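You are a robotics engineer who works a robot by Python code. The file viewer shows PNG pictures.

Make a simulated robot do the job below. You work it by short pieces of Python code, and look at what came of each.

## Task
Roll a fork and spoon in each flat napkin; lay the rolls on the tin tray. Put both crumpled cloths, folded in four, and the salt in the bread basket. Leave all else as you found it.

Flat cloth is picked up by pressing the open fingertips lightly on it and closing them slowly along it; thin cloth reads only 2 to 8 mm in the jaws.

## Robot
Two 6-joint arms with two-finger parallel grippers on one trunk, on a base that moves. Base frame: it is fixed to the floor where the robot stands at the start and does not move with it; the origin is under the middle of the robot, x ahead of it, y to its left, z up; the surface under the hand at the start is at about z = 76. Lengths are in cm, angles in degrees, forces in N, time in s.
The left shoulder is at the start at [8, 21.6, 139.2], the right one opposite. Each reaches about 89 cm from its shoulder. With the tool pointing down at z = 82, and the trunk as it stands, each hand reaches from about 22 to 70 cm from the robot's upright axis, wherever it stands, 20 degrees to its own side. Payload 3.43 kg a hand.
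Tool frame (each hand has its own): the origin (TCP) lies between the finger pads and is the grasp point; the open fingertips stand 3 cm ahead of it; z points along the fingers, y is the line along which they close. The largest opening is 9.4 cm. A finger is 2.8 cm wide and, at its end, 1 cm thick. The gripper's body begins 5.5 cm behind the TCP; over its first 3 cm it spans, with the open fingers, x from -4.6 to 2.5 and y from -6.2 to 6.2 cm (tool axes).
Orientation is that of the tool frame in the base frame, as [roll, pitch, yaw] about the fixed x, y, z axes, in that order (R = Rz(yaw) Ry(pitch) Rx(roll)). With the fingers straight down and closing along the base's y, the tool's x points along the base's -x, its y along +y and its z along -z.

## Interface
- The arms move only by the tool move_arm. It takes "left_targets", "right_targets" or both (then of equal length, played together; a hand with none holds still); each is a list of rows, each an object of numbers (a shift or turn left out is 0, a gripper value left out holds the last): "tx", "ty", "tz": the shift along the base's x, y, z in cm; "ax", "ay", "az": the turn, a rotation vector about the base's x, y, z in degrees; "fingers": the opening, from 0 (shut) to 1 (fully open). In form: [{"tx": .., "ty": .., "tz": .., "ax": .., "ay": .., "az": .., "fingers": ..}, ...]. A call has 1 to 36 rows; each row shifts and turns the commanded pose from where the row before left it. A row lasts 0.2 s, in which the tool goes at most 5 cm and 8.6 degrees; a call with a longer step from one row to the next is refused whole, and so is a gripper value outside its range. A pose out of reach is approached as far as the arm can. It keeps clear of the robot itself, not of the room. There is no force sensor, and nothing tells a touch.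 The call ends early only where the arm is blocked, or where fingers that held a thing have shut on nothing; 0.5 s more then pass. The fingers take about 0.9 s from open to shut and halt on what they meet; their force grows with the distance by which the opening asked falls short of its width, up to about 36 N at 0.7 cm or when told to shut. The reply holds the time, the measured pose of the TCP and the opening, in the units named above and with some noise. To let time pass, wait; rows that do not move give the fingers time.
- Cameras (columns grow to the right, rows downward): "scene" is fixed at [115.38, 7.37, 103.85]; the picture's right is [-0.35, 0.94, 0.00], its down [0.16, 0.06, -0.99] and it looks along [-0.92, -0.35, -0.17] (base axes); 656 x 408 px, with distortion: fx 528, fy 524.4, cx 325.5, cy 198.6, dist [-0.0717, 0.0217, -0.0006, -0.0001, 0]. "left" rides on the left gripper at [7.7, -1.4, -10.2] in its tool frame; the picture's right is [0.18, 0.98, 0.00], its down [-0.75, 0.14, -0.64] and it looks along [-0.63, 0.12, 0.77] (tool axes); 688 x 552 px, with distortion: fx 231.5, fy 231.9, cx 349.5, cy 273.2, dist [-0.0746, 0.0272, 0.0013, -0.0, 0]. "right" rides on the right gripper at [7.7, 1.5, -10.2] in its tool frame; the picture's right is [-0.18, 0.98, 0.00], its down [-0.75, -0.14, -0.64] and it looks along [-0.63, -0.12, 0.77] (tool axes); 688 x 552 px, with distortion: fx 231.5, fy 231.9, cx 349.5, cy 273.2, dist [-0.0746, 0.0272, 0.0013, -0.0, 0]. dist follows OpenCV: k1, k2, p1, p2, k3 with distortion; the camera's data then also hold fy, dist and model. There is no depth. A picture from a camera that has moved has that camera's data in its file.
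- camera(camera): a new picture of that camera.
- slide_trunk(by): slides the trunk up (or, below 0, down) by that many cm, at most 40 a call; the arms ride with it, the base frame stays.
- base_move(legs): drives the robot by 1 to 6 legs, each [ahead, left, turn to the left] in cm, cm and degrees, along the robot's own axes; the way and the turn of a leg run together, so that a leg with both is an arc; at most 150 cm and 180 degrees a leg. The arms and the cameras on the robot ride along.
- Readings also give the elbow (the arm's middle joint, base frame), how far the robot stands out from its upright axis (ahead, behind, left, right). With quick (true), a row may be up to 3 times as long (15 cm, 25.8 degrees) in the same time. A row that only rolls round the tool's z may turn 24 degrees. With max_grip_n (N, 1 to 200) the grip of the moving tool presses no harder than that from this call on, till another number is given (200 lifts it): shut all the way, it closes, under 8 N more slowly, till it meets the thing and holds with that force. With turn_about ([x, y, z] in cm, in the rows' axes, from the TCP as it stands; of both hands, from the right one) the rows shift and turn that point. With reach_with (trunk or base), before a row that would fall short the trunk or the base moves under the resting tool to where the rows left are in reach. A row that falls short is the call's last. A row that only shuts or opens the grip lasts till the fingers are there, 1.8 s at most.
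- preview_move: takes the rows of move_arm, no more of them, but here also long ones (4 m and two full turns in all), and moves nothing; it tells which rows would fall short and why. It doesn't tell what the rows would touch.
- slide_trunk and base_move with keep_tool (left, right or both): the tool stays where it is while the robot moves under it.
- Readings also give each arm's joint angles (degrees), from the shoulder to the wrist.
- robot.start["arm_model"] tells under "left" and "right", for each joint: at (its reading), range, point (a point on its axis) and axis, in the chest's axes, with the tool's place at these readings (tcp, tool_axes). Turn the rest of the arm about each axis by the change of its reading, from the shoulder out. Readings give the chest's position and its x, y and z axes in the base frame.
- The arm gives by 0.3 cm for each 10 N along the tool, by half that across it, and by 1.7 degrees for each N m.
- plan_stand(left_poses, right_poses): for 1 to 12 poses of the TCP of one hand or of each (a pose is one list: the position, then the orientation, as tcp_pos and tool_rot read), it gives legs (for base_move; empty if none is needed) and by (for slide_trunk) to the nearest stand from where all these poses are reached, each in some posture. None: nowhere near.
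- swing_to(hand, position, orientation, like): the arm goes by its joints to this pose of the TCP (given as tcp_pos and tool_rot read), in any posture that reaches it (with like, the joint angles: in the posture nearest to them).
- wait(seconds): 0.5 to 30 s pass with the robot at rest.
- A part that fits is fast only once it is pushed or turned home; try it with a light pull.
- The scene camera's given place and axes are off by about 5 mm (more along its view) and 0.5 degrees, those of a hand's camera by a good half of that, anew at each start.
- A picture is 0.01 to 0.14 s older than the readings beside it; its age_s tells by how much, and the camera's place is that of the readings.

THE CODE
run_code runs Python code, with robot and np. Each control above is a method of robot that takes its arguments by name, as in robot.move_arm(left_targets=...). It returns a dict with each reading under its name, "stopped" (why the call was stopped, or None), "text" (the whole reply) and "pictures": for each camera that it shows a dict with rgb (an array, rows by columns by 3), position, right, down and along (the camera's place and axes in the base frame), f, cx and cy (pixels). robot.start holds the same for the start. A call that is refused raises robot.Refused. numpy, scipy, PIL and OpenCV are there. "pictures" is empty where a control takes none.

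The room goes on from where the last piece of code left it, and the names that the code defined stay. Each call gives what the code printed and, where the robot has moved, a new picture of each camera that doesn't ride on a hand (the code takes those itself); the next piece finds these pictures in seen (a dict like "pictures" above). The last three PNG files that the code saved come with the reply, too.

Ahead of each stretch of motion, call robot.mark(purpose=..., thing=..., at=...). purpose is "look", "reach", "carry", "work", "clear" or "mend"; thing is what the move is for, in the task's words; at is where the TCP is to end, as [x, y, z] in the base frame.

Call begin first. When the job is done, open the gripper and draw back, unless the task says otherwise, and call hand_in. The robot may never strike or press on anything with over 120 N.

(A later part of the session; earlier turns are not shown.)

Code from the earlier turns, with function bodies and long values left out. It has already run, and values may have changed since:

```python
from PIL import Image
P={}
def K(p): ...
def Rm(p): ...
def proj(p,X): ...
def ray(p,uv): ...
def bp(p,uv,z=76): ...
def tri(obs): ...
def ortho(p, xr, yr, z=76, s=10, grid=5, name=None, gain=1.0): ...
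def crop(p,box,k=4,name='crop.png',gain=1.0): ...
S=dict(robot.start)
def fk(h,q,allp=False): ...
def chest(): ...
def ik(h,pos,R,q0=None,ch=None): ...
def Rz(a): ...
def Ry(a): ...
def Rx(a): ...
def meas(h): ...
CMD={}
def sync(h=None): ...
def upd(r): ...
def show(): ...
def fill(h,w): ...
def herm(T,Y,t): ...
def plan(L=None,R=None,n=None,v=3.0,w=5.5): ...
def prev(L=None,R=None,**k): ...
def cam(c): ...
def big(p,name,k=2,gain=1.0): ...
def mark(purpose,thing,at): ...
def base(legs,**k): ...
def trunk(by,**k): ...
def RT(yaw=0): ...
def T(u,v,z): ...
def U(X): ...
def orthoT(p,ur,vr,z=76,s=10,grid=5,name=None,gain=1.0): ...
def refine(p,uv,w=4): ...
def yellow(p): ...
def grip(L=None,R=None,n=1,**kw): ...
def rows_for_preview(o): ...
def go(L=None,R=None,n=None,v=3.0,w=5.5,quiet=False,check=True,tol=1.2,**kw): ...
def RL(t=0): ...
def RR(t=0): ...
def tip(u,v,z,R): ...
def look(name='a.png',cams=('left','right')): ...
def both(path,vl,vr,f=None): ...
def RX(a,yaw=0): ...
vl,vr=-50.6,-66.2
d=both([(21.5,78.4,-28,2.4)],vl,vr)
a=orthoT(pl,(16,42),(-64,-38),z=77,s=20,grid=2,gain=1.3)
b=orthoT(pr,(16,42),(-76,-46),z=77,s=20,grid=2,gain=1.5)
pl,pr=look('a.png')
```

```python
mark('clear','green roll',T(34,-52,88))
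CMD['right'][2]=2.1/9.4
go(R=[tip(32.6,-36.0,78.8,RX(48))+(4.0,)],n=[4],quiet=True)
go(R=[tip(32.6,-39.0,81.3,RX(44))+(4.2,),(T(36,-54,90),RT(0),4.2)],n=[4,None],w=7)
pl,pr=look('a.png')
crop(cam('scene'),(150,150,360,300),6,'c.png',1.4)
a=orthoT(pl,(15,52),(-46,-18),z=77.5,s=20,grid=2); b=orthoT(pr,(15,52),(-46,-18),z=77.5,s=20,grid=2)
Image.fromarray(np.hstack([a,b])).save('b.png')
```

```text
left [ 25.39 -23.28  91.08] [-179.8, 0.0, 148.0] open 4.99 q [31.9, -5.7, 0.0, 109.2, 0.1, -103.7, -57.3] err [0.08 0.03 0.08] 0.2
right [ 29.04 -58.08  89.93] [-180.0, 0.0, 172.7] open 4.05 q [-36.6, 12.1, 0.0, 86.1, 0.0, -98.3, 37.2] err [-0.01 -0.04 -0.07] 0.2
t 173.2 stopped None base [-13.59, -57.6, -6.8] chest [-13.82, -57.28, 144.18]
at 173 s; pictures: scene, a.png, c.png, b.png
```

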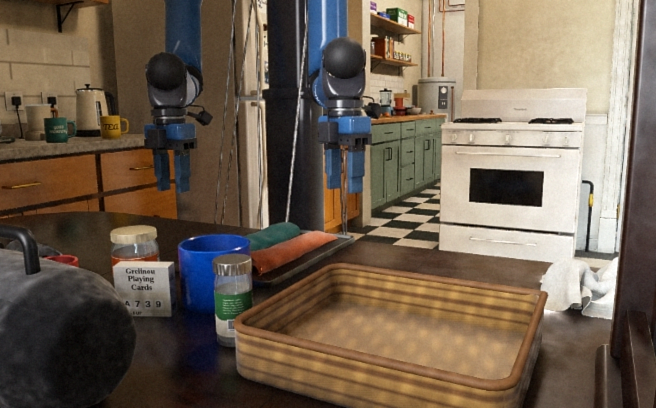

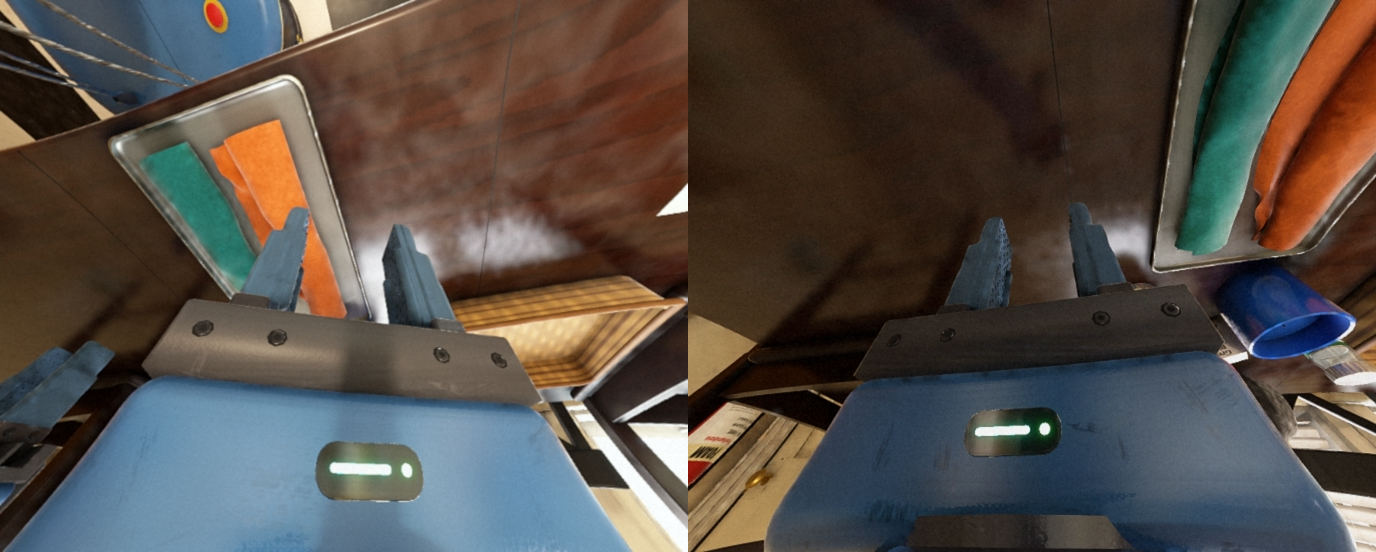

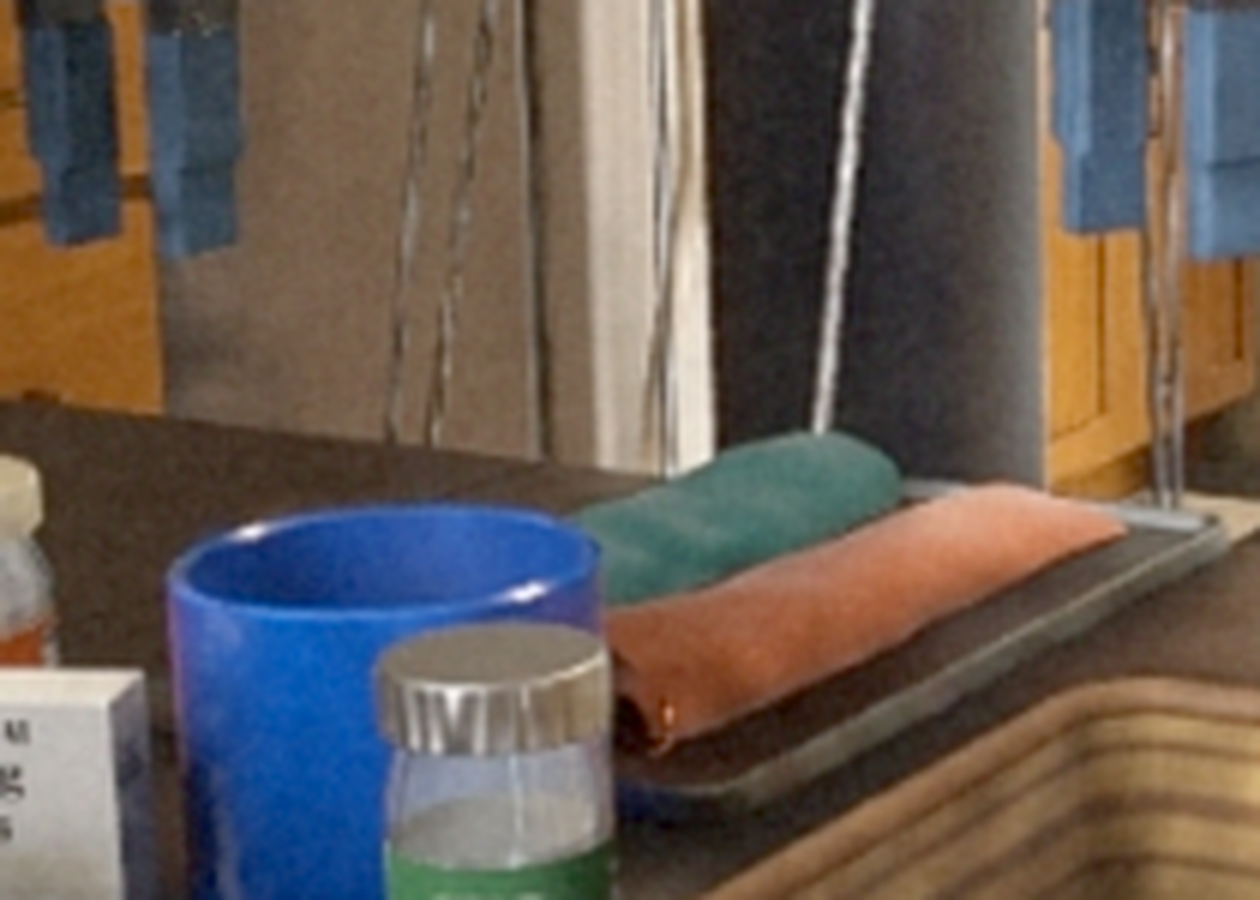

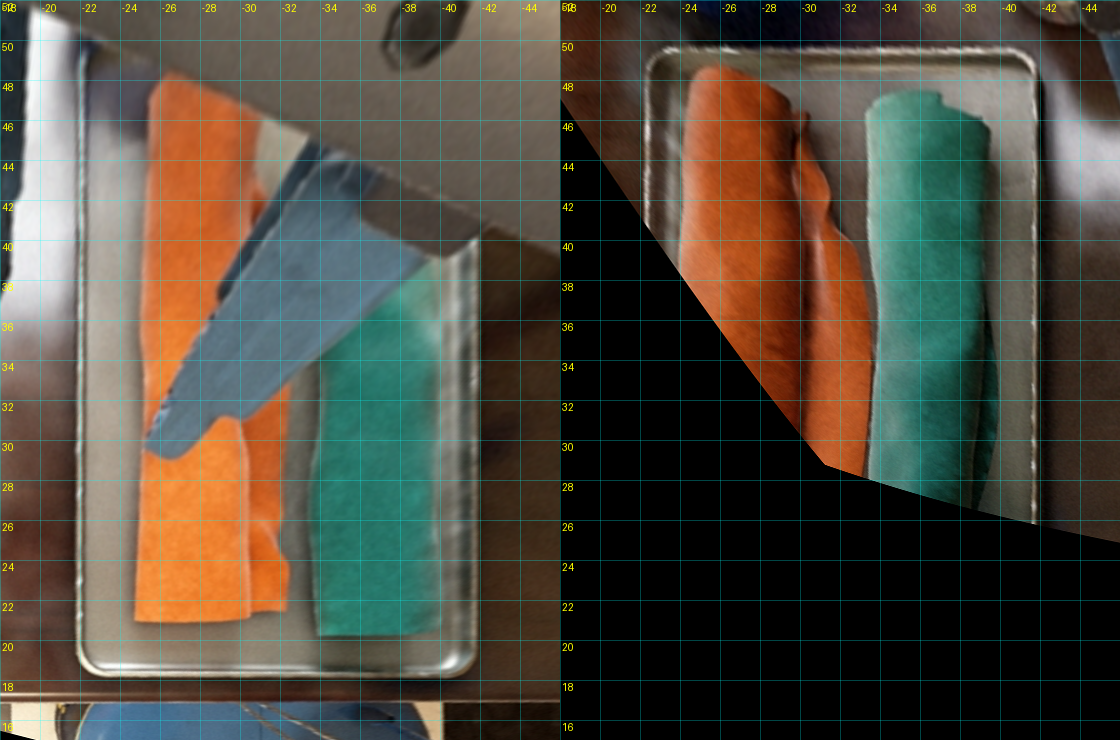

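```python
mark('mend','orange roll',T(32.6,-28.6,80.1))
go(L=[(T(32.6,-27.4,84),RT(0),5.9),(T(32.6,-27.4,79.7),)],n=[5,3],quiet=True)
p0=cam('left')
grip(L=0,n=3,max_grip_n=15)
assert 1.4<S['left_opening']<4.5
go(L=[tip(32.6,-26.6,80.8,RX(8)),tip(32.6,-25.3,79.6,RX(22)),tip(32.6,-25.6,78.4,RX(35)),tip(32.6,-26.6,78.1,RX(43))],n=[4,3,3,3])
pl,pr=cam('left'),cam('right')
Image.fromarray(np.hstack([p0['rgb'],pl['rgb']])).save('a.png'); big(pr,'b.png',gain=1.3)
crop(cam('scene'),(200,150,410,300),6,'c.png',1.4)
```

```text
grip 1.88 4.05 None
left [ 28.92 -32.45  80.42] [137.0, 0.1, 172.9] open 1.86 q [-10.7, -1.9, 0.0, 75.7, -42.4, -84.9, 18.5] err [0.11 0.01 0.13] 0.1
right [ 29.04 -58.08  89.91] [-180.0, 0.0, 172.7] open 4.05 q [-36.6, 12.1, 0.0, 86.1, 0.0, -98.2, 37.2] err [-0.01 -0.04 -0.09] 0.2
t 181.4 stopped None base [-13.59, -57.6, -6.8] chest [-13.8, -57.28, 144.18]
at 181 s; pictures: scene, a.png, b.png, c.png
```

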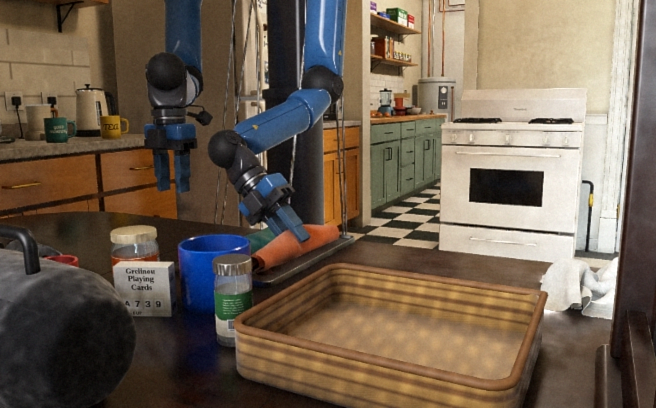

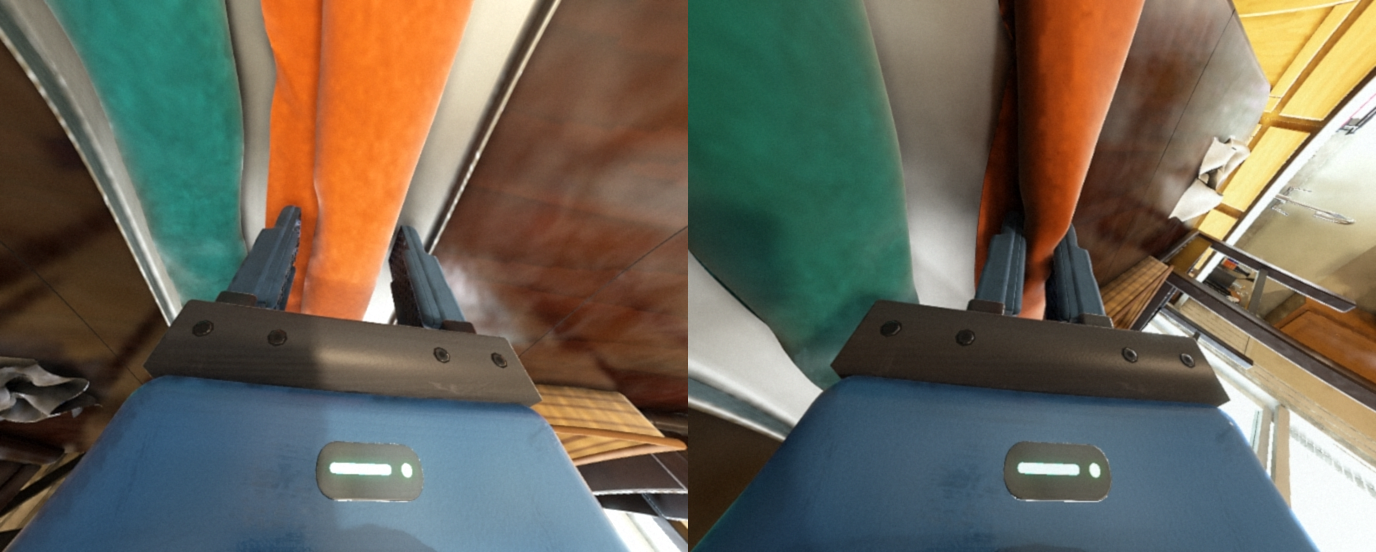

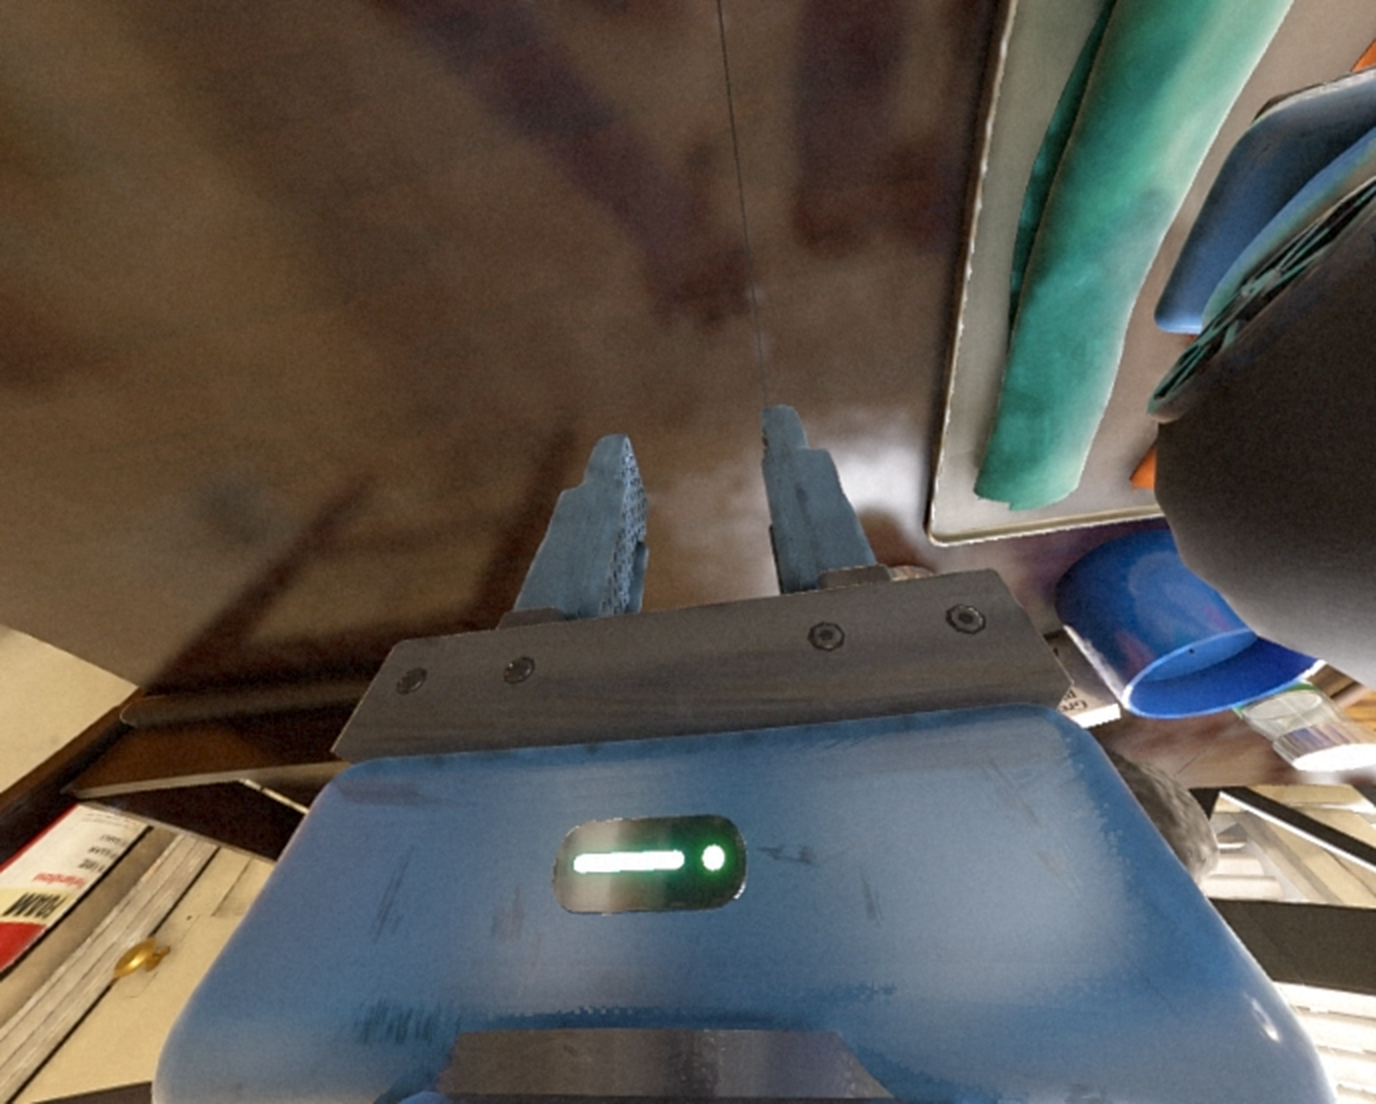

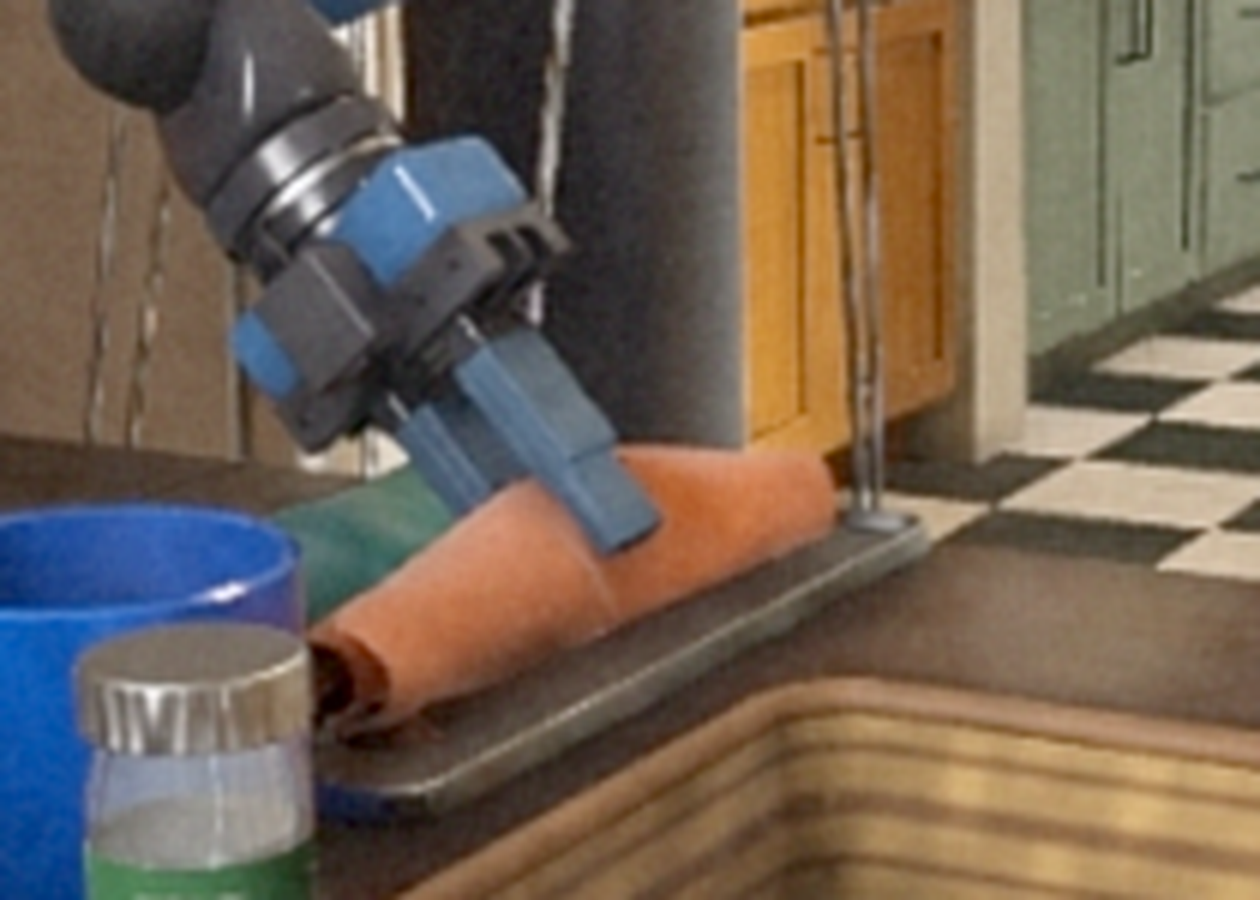

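```python
mark('clear','orange roll',T(30,-36,91))
go(L=[tip(32.6,-27.2,78.15,RX(46))],n=[2],quiet=True)
CMD['left'][2]=1.85/9.4
go(L=[tip(32.6,-27.2,78.8,RX(45))+(3.8,)],n=[4],quiet=True)
mark('reach','grey cloth',T(52,-68,93))
go(L=[tip(32.6,-29.5,82,RX(38))+(4.2,),(T(31,-36,92),RT(0),4.2)],R=[(T(40,-60,91),),(T(52,-68,93),RT(0),6)],n=[4,None],w=7)
pl,pr=look('a.png')
orthoT(pl,(15,52),(-46,-18),z=77.5,s=20,grid=2,name='b.png')
orthoT(pr,(42,80),(-88,-42),z=77.5,s=24,grid=2,name='c.png',gain=1.4)
PG0=pr
```

```text
left [ 26.43 -39.56  92.08] [179.9, -0.2, 172.9] open 4.06 q [1.3, -8.4, 0.0, 113.7, -0.1, -105.5, -1.7] err [ 0.12 -0.    0.08] 0.2
right [ 43.25 -73.94  92.95] [179.9, -0.2, 172.9] open 6.04 q [-12.9, 27.5, 0.0, 68.6, 0.2, -96.3, 13.3] err [ 0.05 -0.03 -0.05] 0.2
t 186.2 stopped None base [-13.59, -57.6, -6.8] chest [-13.81, -57.29, 144.18]
at 186 s; pictures: scene, a.png, b.png, c.png
```

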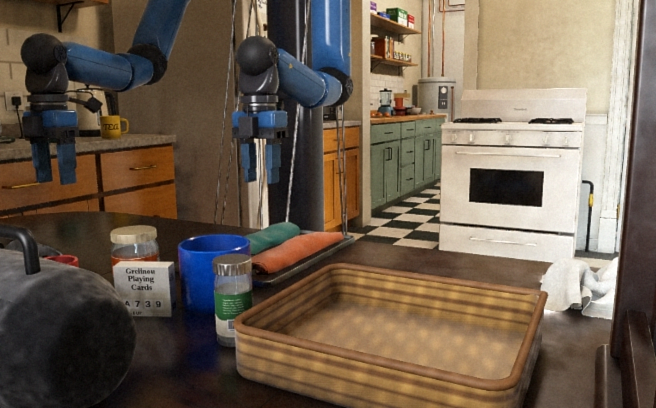

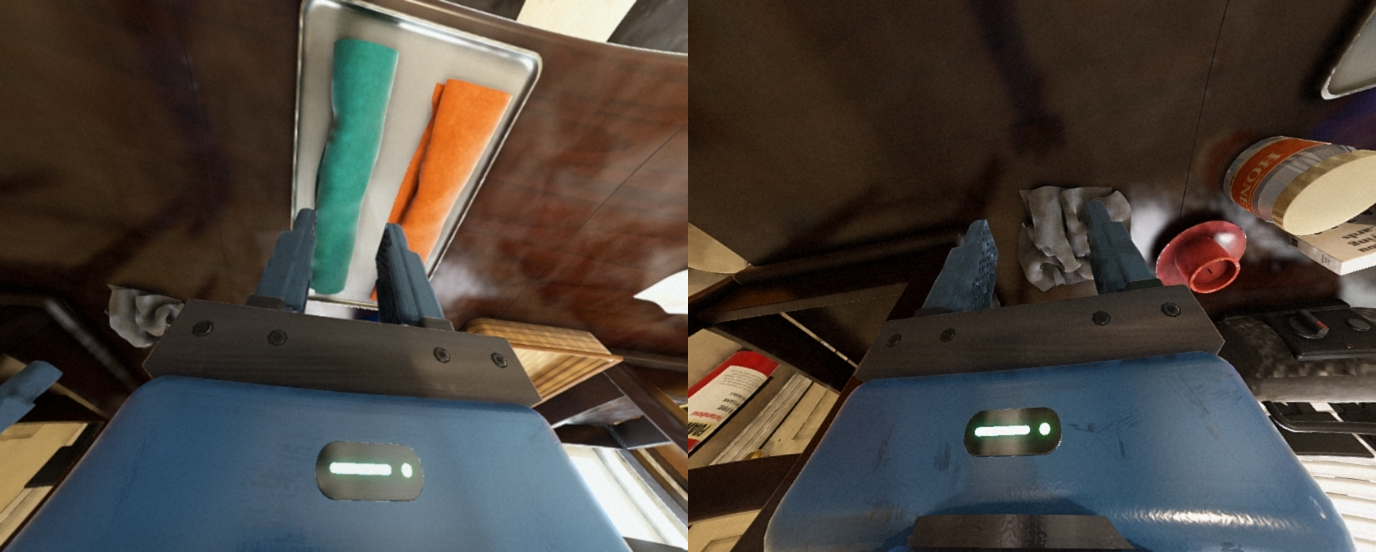

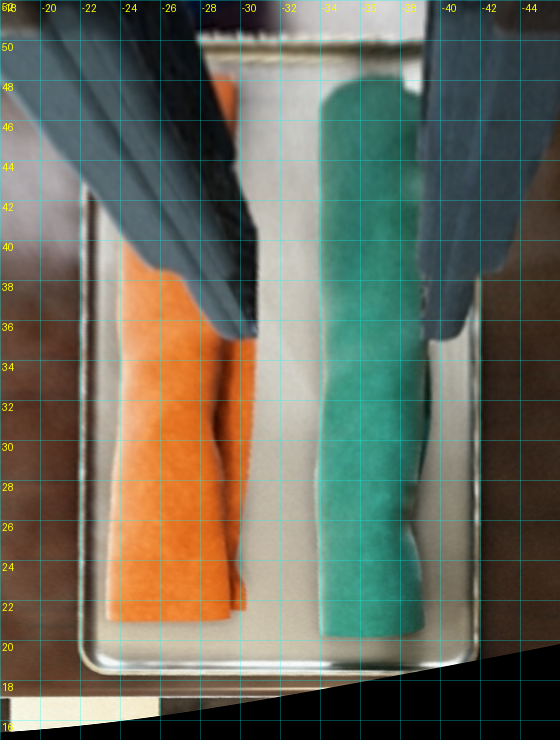

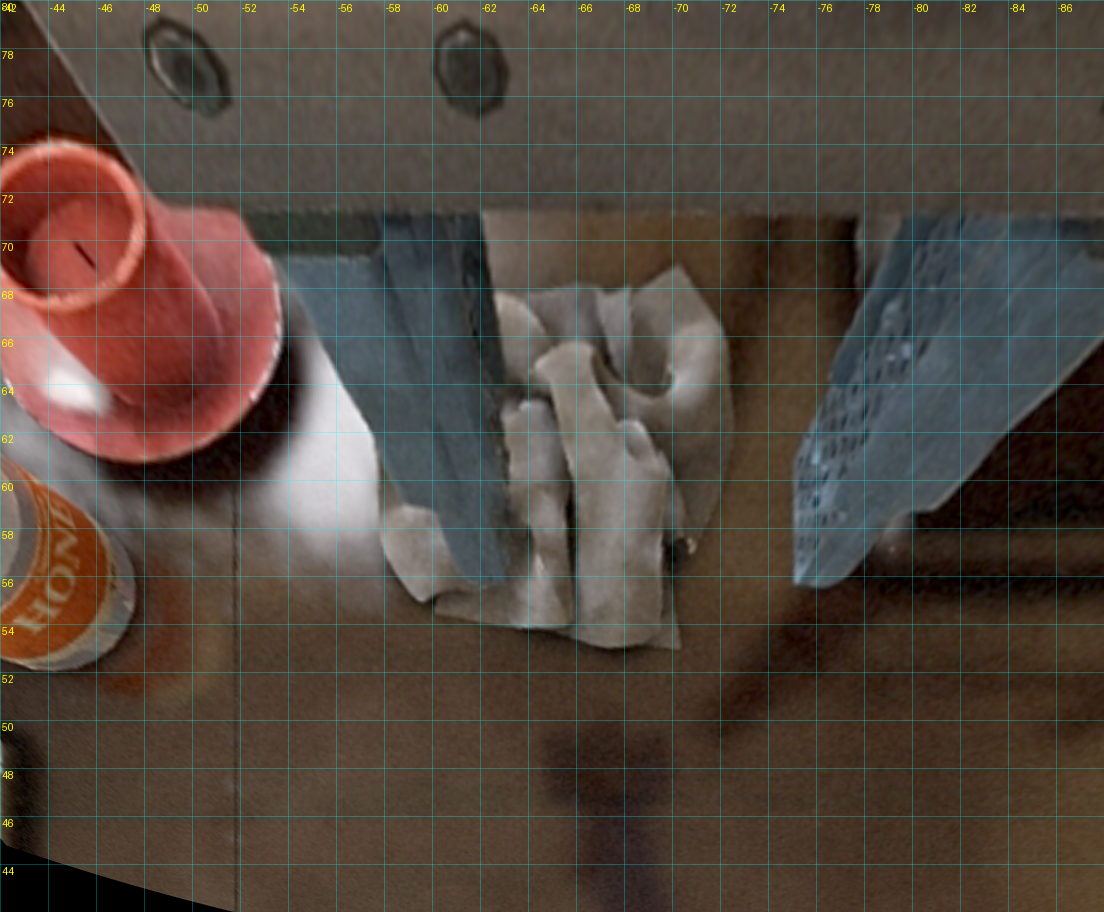

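```python
# average a few pictures to cut the grain
def camavg(c,n=4):
    ps=[cam(c) for _ in range(n)]; p=dict(ps[0]); p['rgb']=np.mean([q['rgb'].astype(float) for q in ps],0).round().astype(np.uint8); return p
PG0=camavg('right'); PG0l=camavg('left')
crop(PG0,(310,165,470,305),8,'a.png',1.6)
crop(PG0l,(90,265,200,365),10,'b.png',1.6)
crop(P['right'],(100,185,240,305),9,'c.png',1.2)
```

```text
at 186 s; pictures: a.png, b.png, c.png
```

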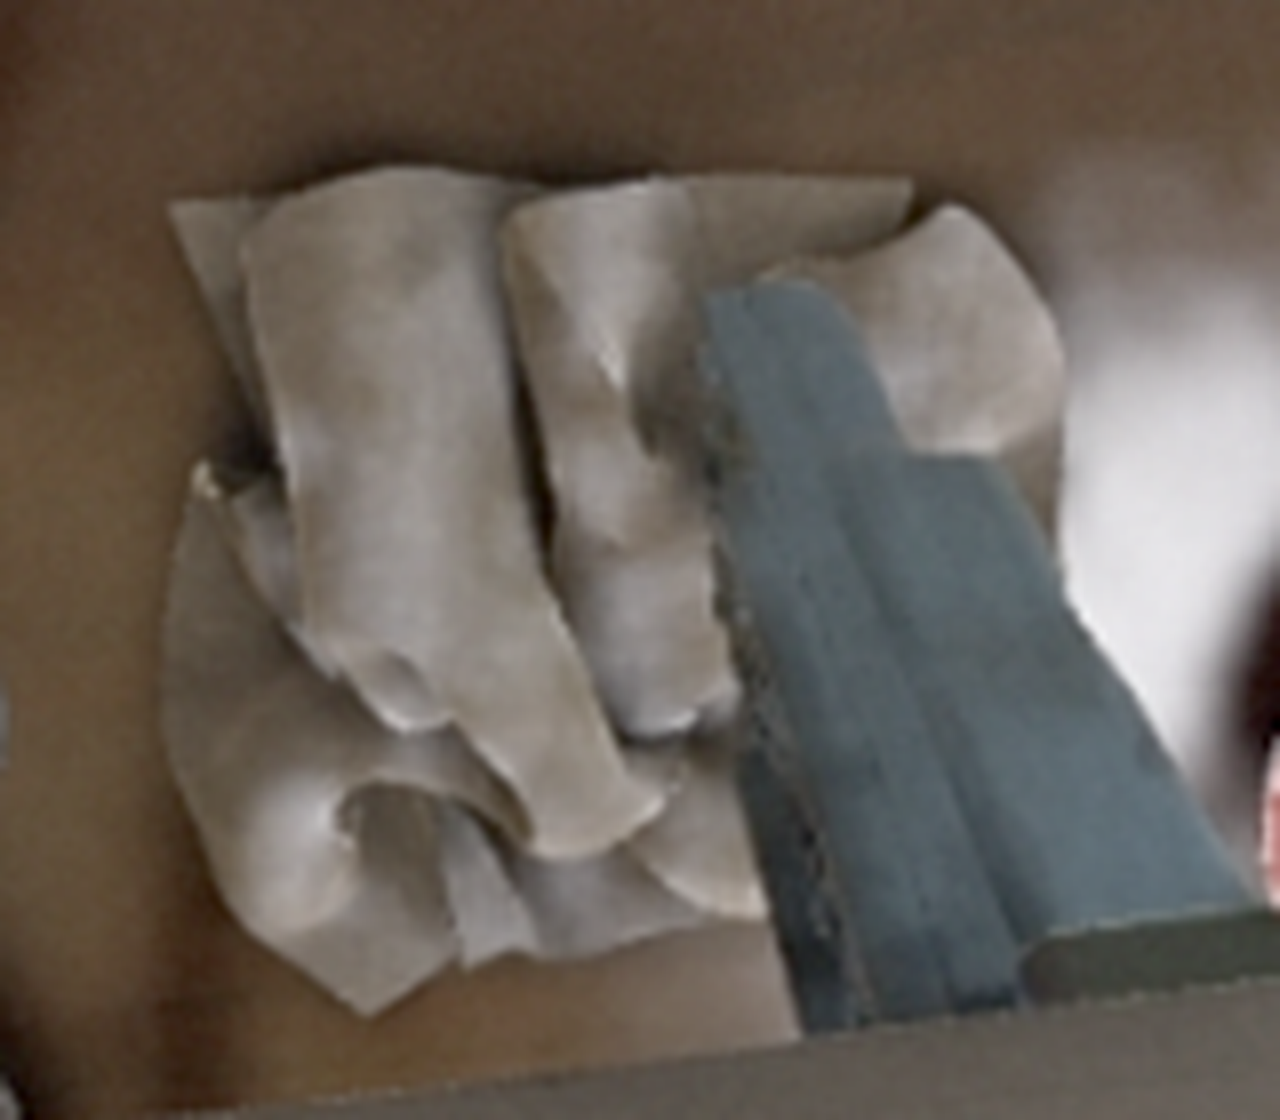

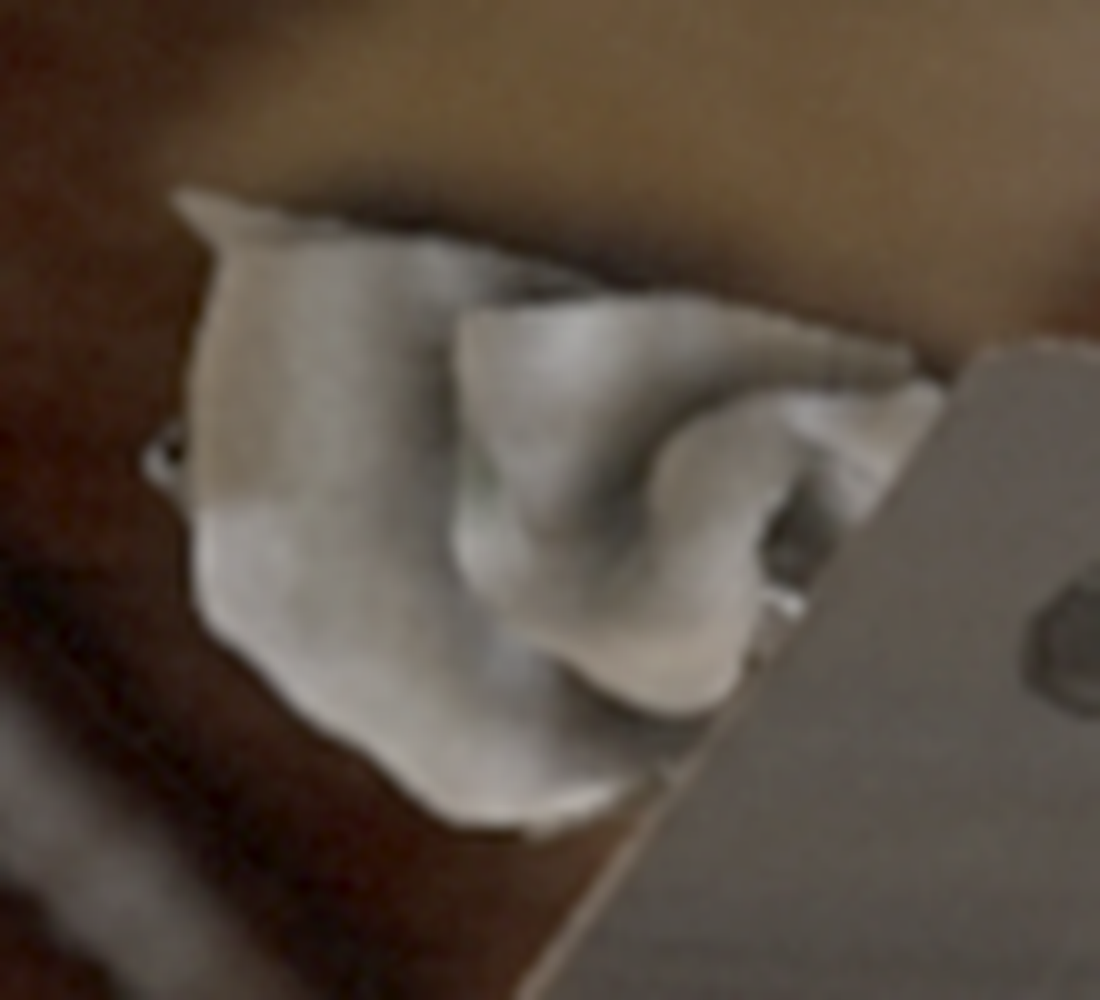

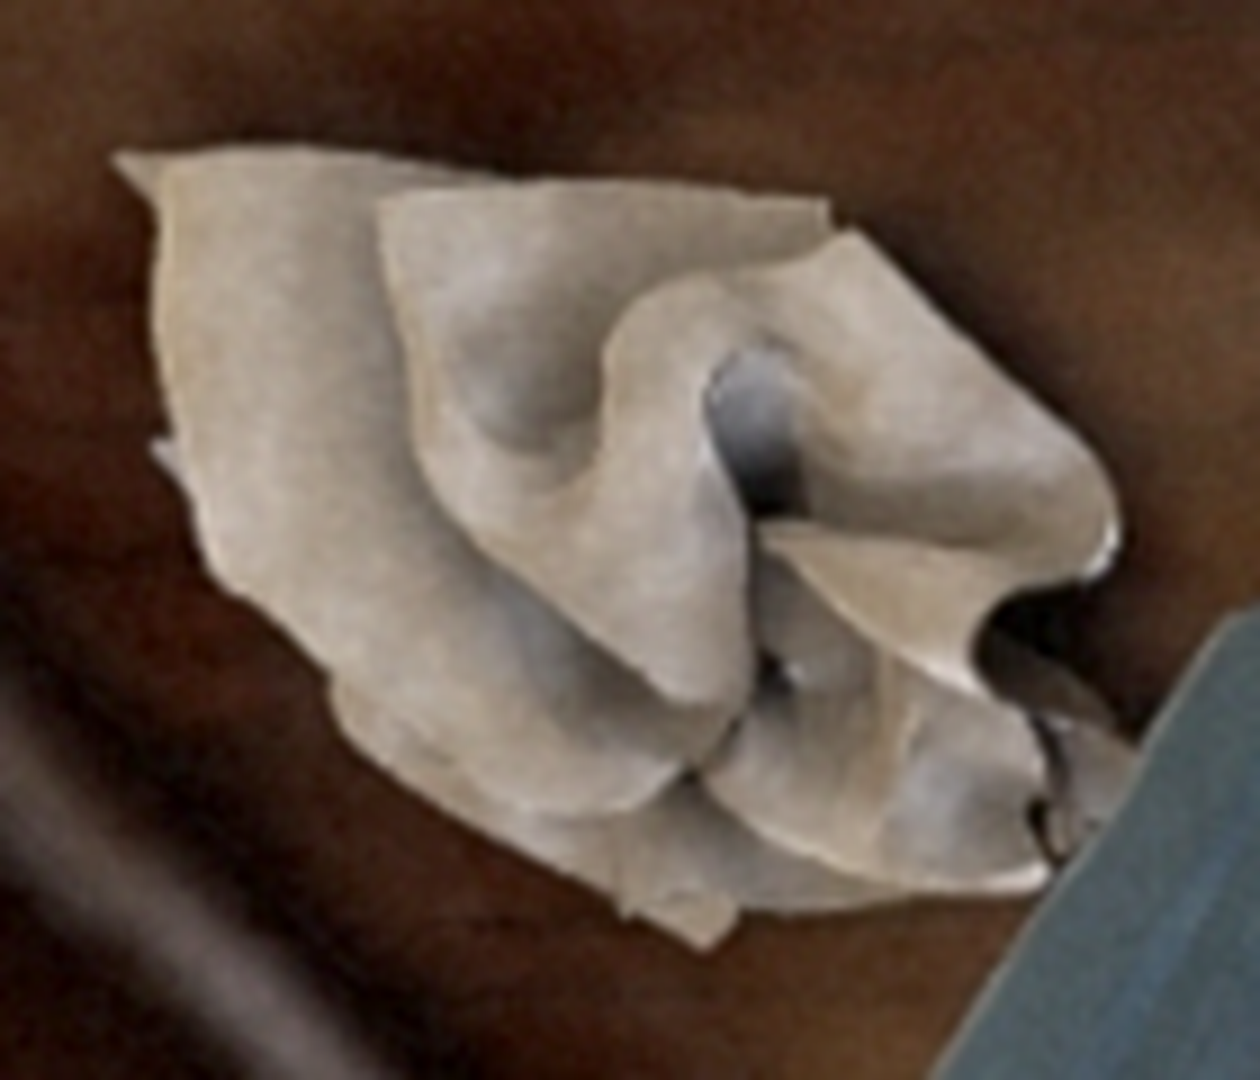

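```python
def triT(obs):
    X,e=tri([(p,(a-.5,b-.5)) for p,(a,b) in obs]); return U(X),e
print('NR',triT([(PG0,(331,190.4)),(P['right'],(112.4,202.2)),(PG0l,(107.2,284))]))
print('NL',triT([(PG0,(424,187.5)),(P['right'],(192,207.2)),(PG0l,(181.2,300.2))]))
print('FR',triT([(PG0,(310+370/8,165+1018/8)),(P['right'],(100+708/9,185+952/9))]))
print('ridge2 tip',triT([(PG0,(310+510/8,165+210/8)),(P['right'],(100+380/9,185+200/9)),(PG0l,(90+46.2,265+31.5))]))
print('left tip',triT([(PG0,(310+955/8,165+205/8)),(P['right'],(100+853/9,185+230/9)),(PG0l,(90+93.5,265+38.5))]))
print('ridge1',triT([(PG0,(310+243/8,165+240/8)),(P['right'],(100+162/9,185+170/9)),(PG0l,(90+22,265+25))]))
for t in(0,-10,-15):
    print(t,ik('right',tip(54.5,-70,76,RR(t))[0],RR(t)))
for u,z,t in[(40,108,-40),(45,108,-30),(45,112,-50),(35,105,-40),(35,110,-60),(50,108,-30)]:
    print(u,z,t,ik('right',tip(u,-73,z,RR(t))[0],RR(t)),ik('left',tip(u,-49,z,RL(t))[0],RL(t)))
orthoT(P['right'],(42,85),(-100,-45),z=76,s=20,grid=2,name='a.png',gain=1.8)
orthoT(PG0,(42,85),(-100,-45),z=76,s=20,grid=2,name='b.png',gain=1.8)
big(PG0,'c.png',gain=1.8)
```

```text
NR (array([ 53.38, -70.53,  76.25]), [array([-0.1, -0. ]), array([-3.6,  0.6]), array([ 3.3, -0.7])])
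NL (array([ 55.  , -59.72,  76.25]), [array([0.4, 0.1]), array([-2.8,  1. ]), array([ 2.2, -1. ])])
FR (array([ 70.66, -70.47,  75.71]), [array([-0.1, -0.4]), array([-0. ,  0.4])])
ridge2 tip (array([ 53.97, -65.63,  77.48]), [array([0.3, 0.1]), array([-3.5,  0.9]), array([ 2.9, -1.1])])
left tip (array([ 55.32, -59.23,  76.66]), [array([0.3, 0.1]), array([-2.7,  0.8]), array([ 2.2, -0.8])])
ridge1 (array([ 53.7 , -69.42,  76.92]), [array([ 0.2, -1.6]), array([-3.9,  2.6]), array([ 3.6, -1.4])])
0 (array([-10.,  44.,   0.,  12.,   0., -55., -79.]), 1.47)
-10 (array([-11.,  32.,   0.,  33.,  -2., -56., -77.]), 0.0)
-15 (array([-12.,  27.,   0.,  42.,  -4., -54., -76.]), 0.0)
40 108 -40 (array([-16.,  -9.,   0., 140., -11., -92., -77.]), 0.0) (array([-27.,  -5.,   0., 137., -17., -94., -70.]), 0.0)
45 108 -30 (array([ -12.,    6.,    0.,  129.,   -6., -105.,  -81.]), 0.0) (array([ -21.,    8.,    0.,  126.,  -11., -106.,  -75.]), 0.0)
45 112 -50 (array([-15.,  -4.,   0., 138., -12., -85., -79.]), 0.0) (array([-25.,  -1.,   0., 135., -19., -87., -72.]), 0.0)
35 105 -40 (array([-21., -20.,   0., 143., -13., -85., -72.]), 0.0) (array([-33., -16.,   0., 140., -20., -89., -63.]), 0.0)
35 110 -60 (array([-28., -31.,   0., 147., -28., -62., -61.]), 0.0) (array([-42., -24.,   0., 143., -38., -71., -52.]), 0.0)
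50 108 -30 (array([ -10.,   13.,    0.,  120.,   -6., -103.,  -82.]), 0.0) (array([ -18.,   15.,    0.,  117.,   -9., -103.,  -76.]), 0.0)
at 186 s; pictures: a.png, b.png, c.png
```

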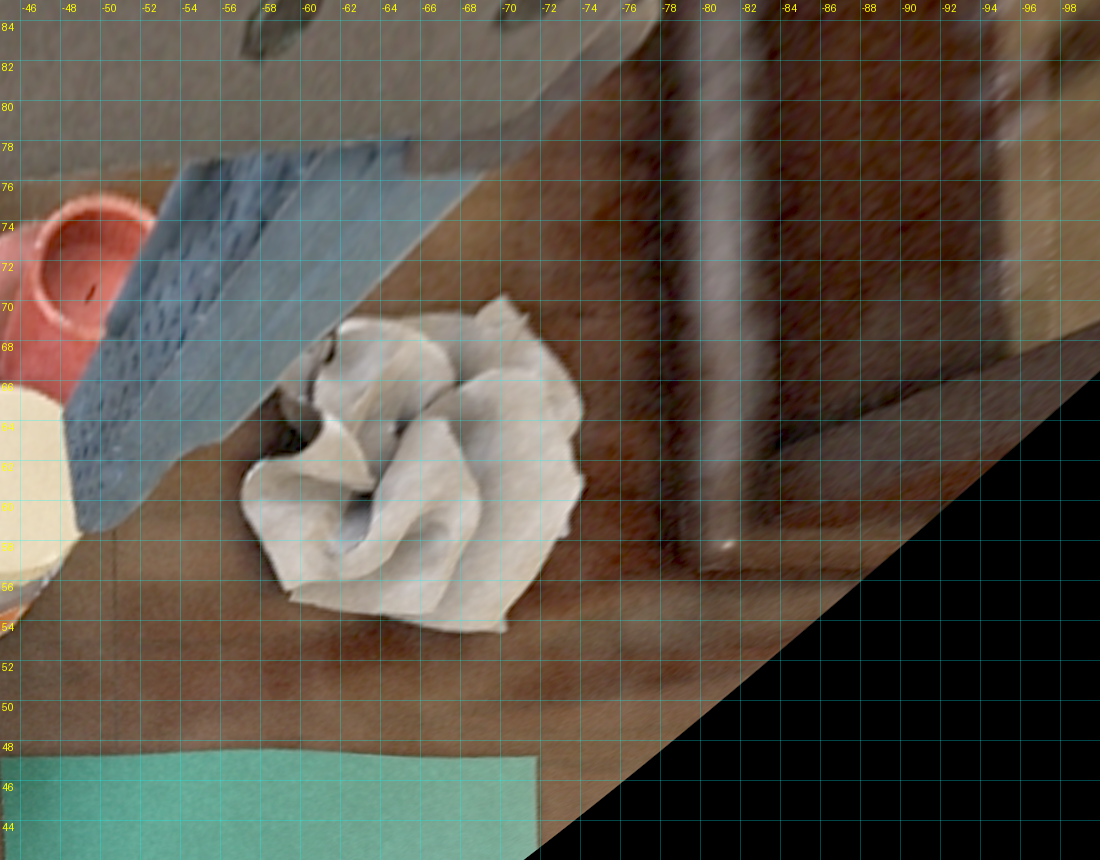

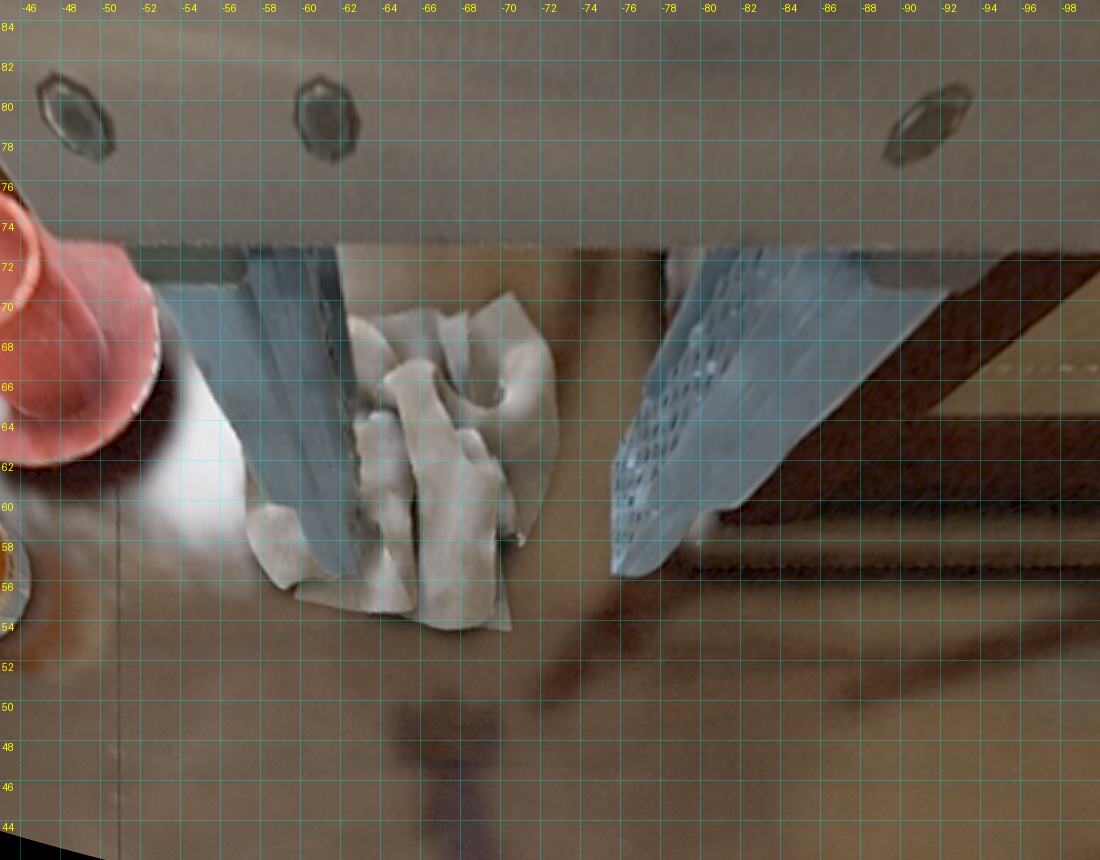

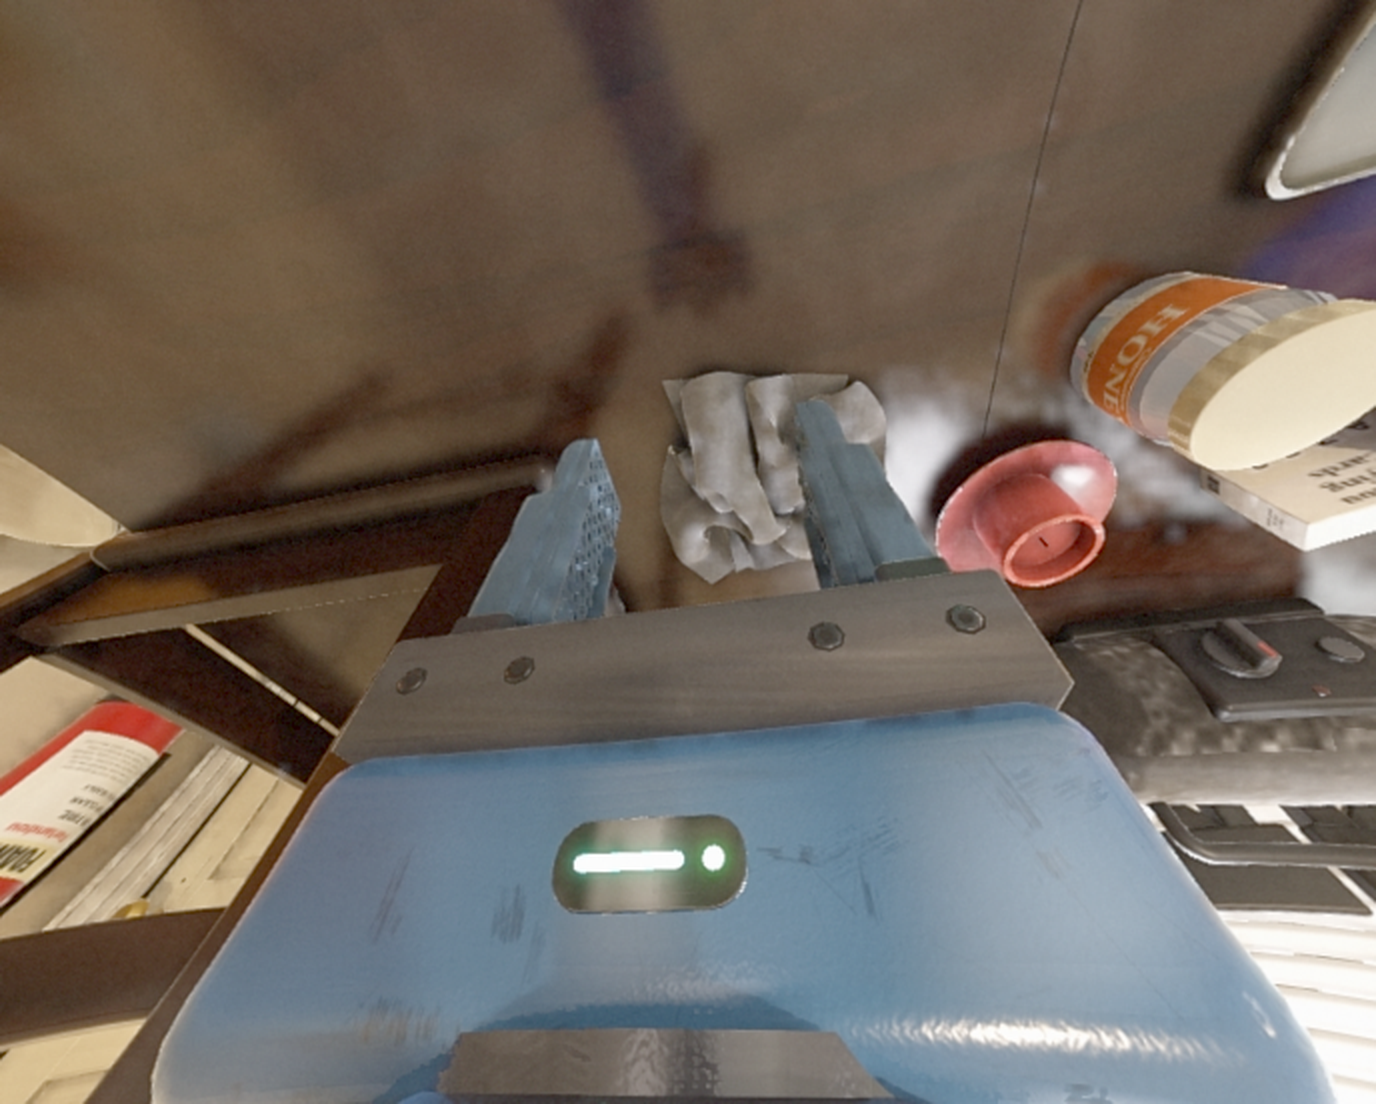

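```python
prev(R=[(T(51,-70.6,85),RR(),3.2),(T(54.7,-70.6,78.9),)],w=7)
mark('reach','grey cloth',T(54.7,-70.6,78.9))
trunk(-2.5)
go(R=[(T(48,-69.5,87),RT(55),4.0),(T(52.5,-70.8,83),RR(),3.2)],L=[(T(33,-41,90),RT(-50),3.8),(T(35,-45,89),RL(),3.4)],w=7)
pr=camavg('right'); pl=camavg('left')
big(pr,'a.png',gain=1.8)
orthoT(pr,(46,66),(-78,-58),z=76.2,s=45,grid=1,name='b.png',gain=1.8)
```

```text
19 rows: right hand would fall short: row 19 (row 19: the arm is stretched; short by 1.7 cm and 0.0 degrees; the last pose is in reach with the trunk moved by -15.0 cm; with reach_with the robot looks for a place from which the rows are in reach)

left [ 26.4  -39.58  89.65] [179.9, -0.2, 172.9] open 4.06 q [1.3, -8.3, 0.0, 113.8, -0.2, -105.6, -1.7] err [0. 0. 0.] 0.0
right [ 43.25 -73.97  90.51] [179.9, -0.1, 172.9] open 6.04 q [-12.9, 27.5, 0.0, 68.7, 0.2, -96.3, 13.3] err [0. 0. 0.] 0.0
t 187.2 stopped None base [-13.59, -57.6, -6.8] chest [-13.85, -57.29, 141.66]
left [ 29.21 -48.94  88.94] [-179.8, 0.1, 83.0] open 3.46 q [-13.7, -0.9, 0.0, 104.9, 0.2, -104.1, -76.6] err [ 0.04  0.04 -0.06] 0.2
right [ 43.33 -76.69  82.98] [180.0, -0.1, -97.1] open 3.36 q [-10.0, 29.3, 0.0, 52.2, -0.1, -81.5, -79.6] err [-0.02  0.06 -0.02] 0.1
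t 190.9 stopped None base [-13.59, -57.6, -6.8] chest [-13.83, -57.28, 141.66]
at 191 s; pictures: scene, a.png, b.png
```

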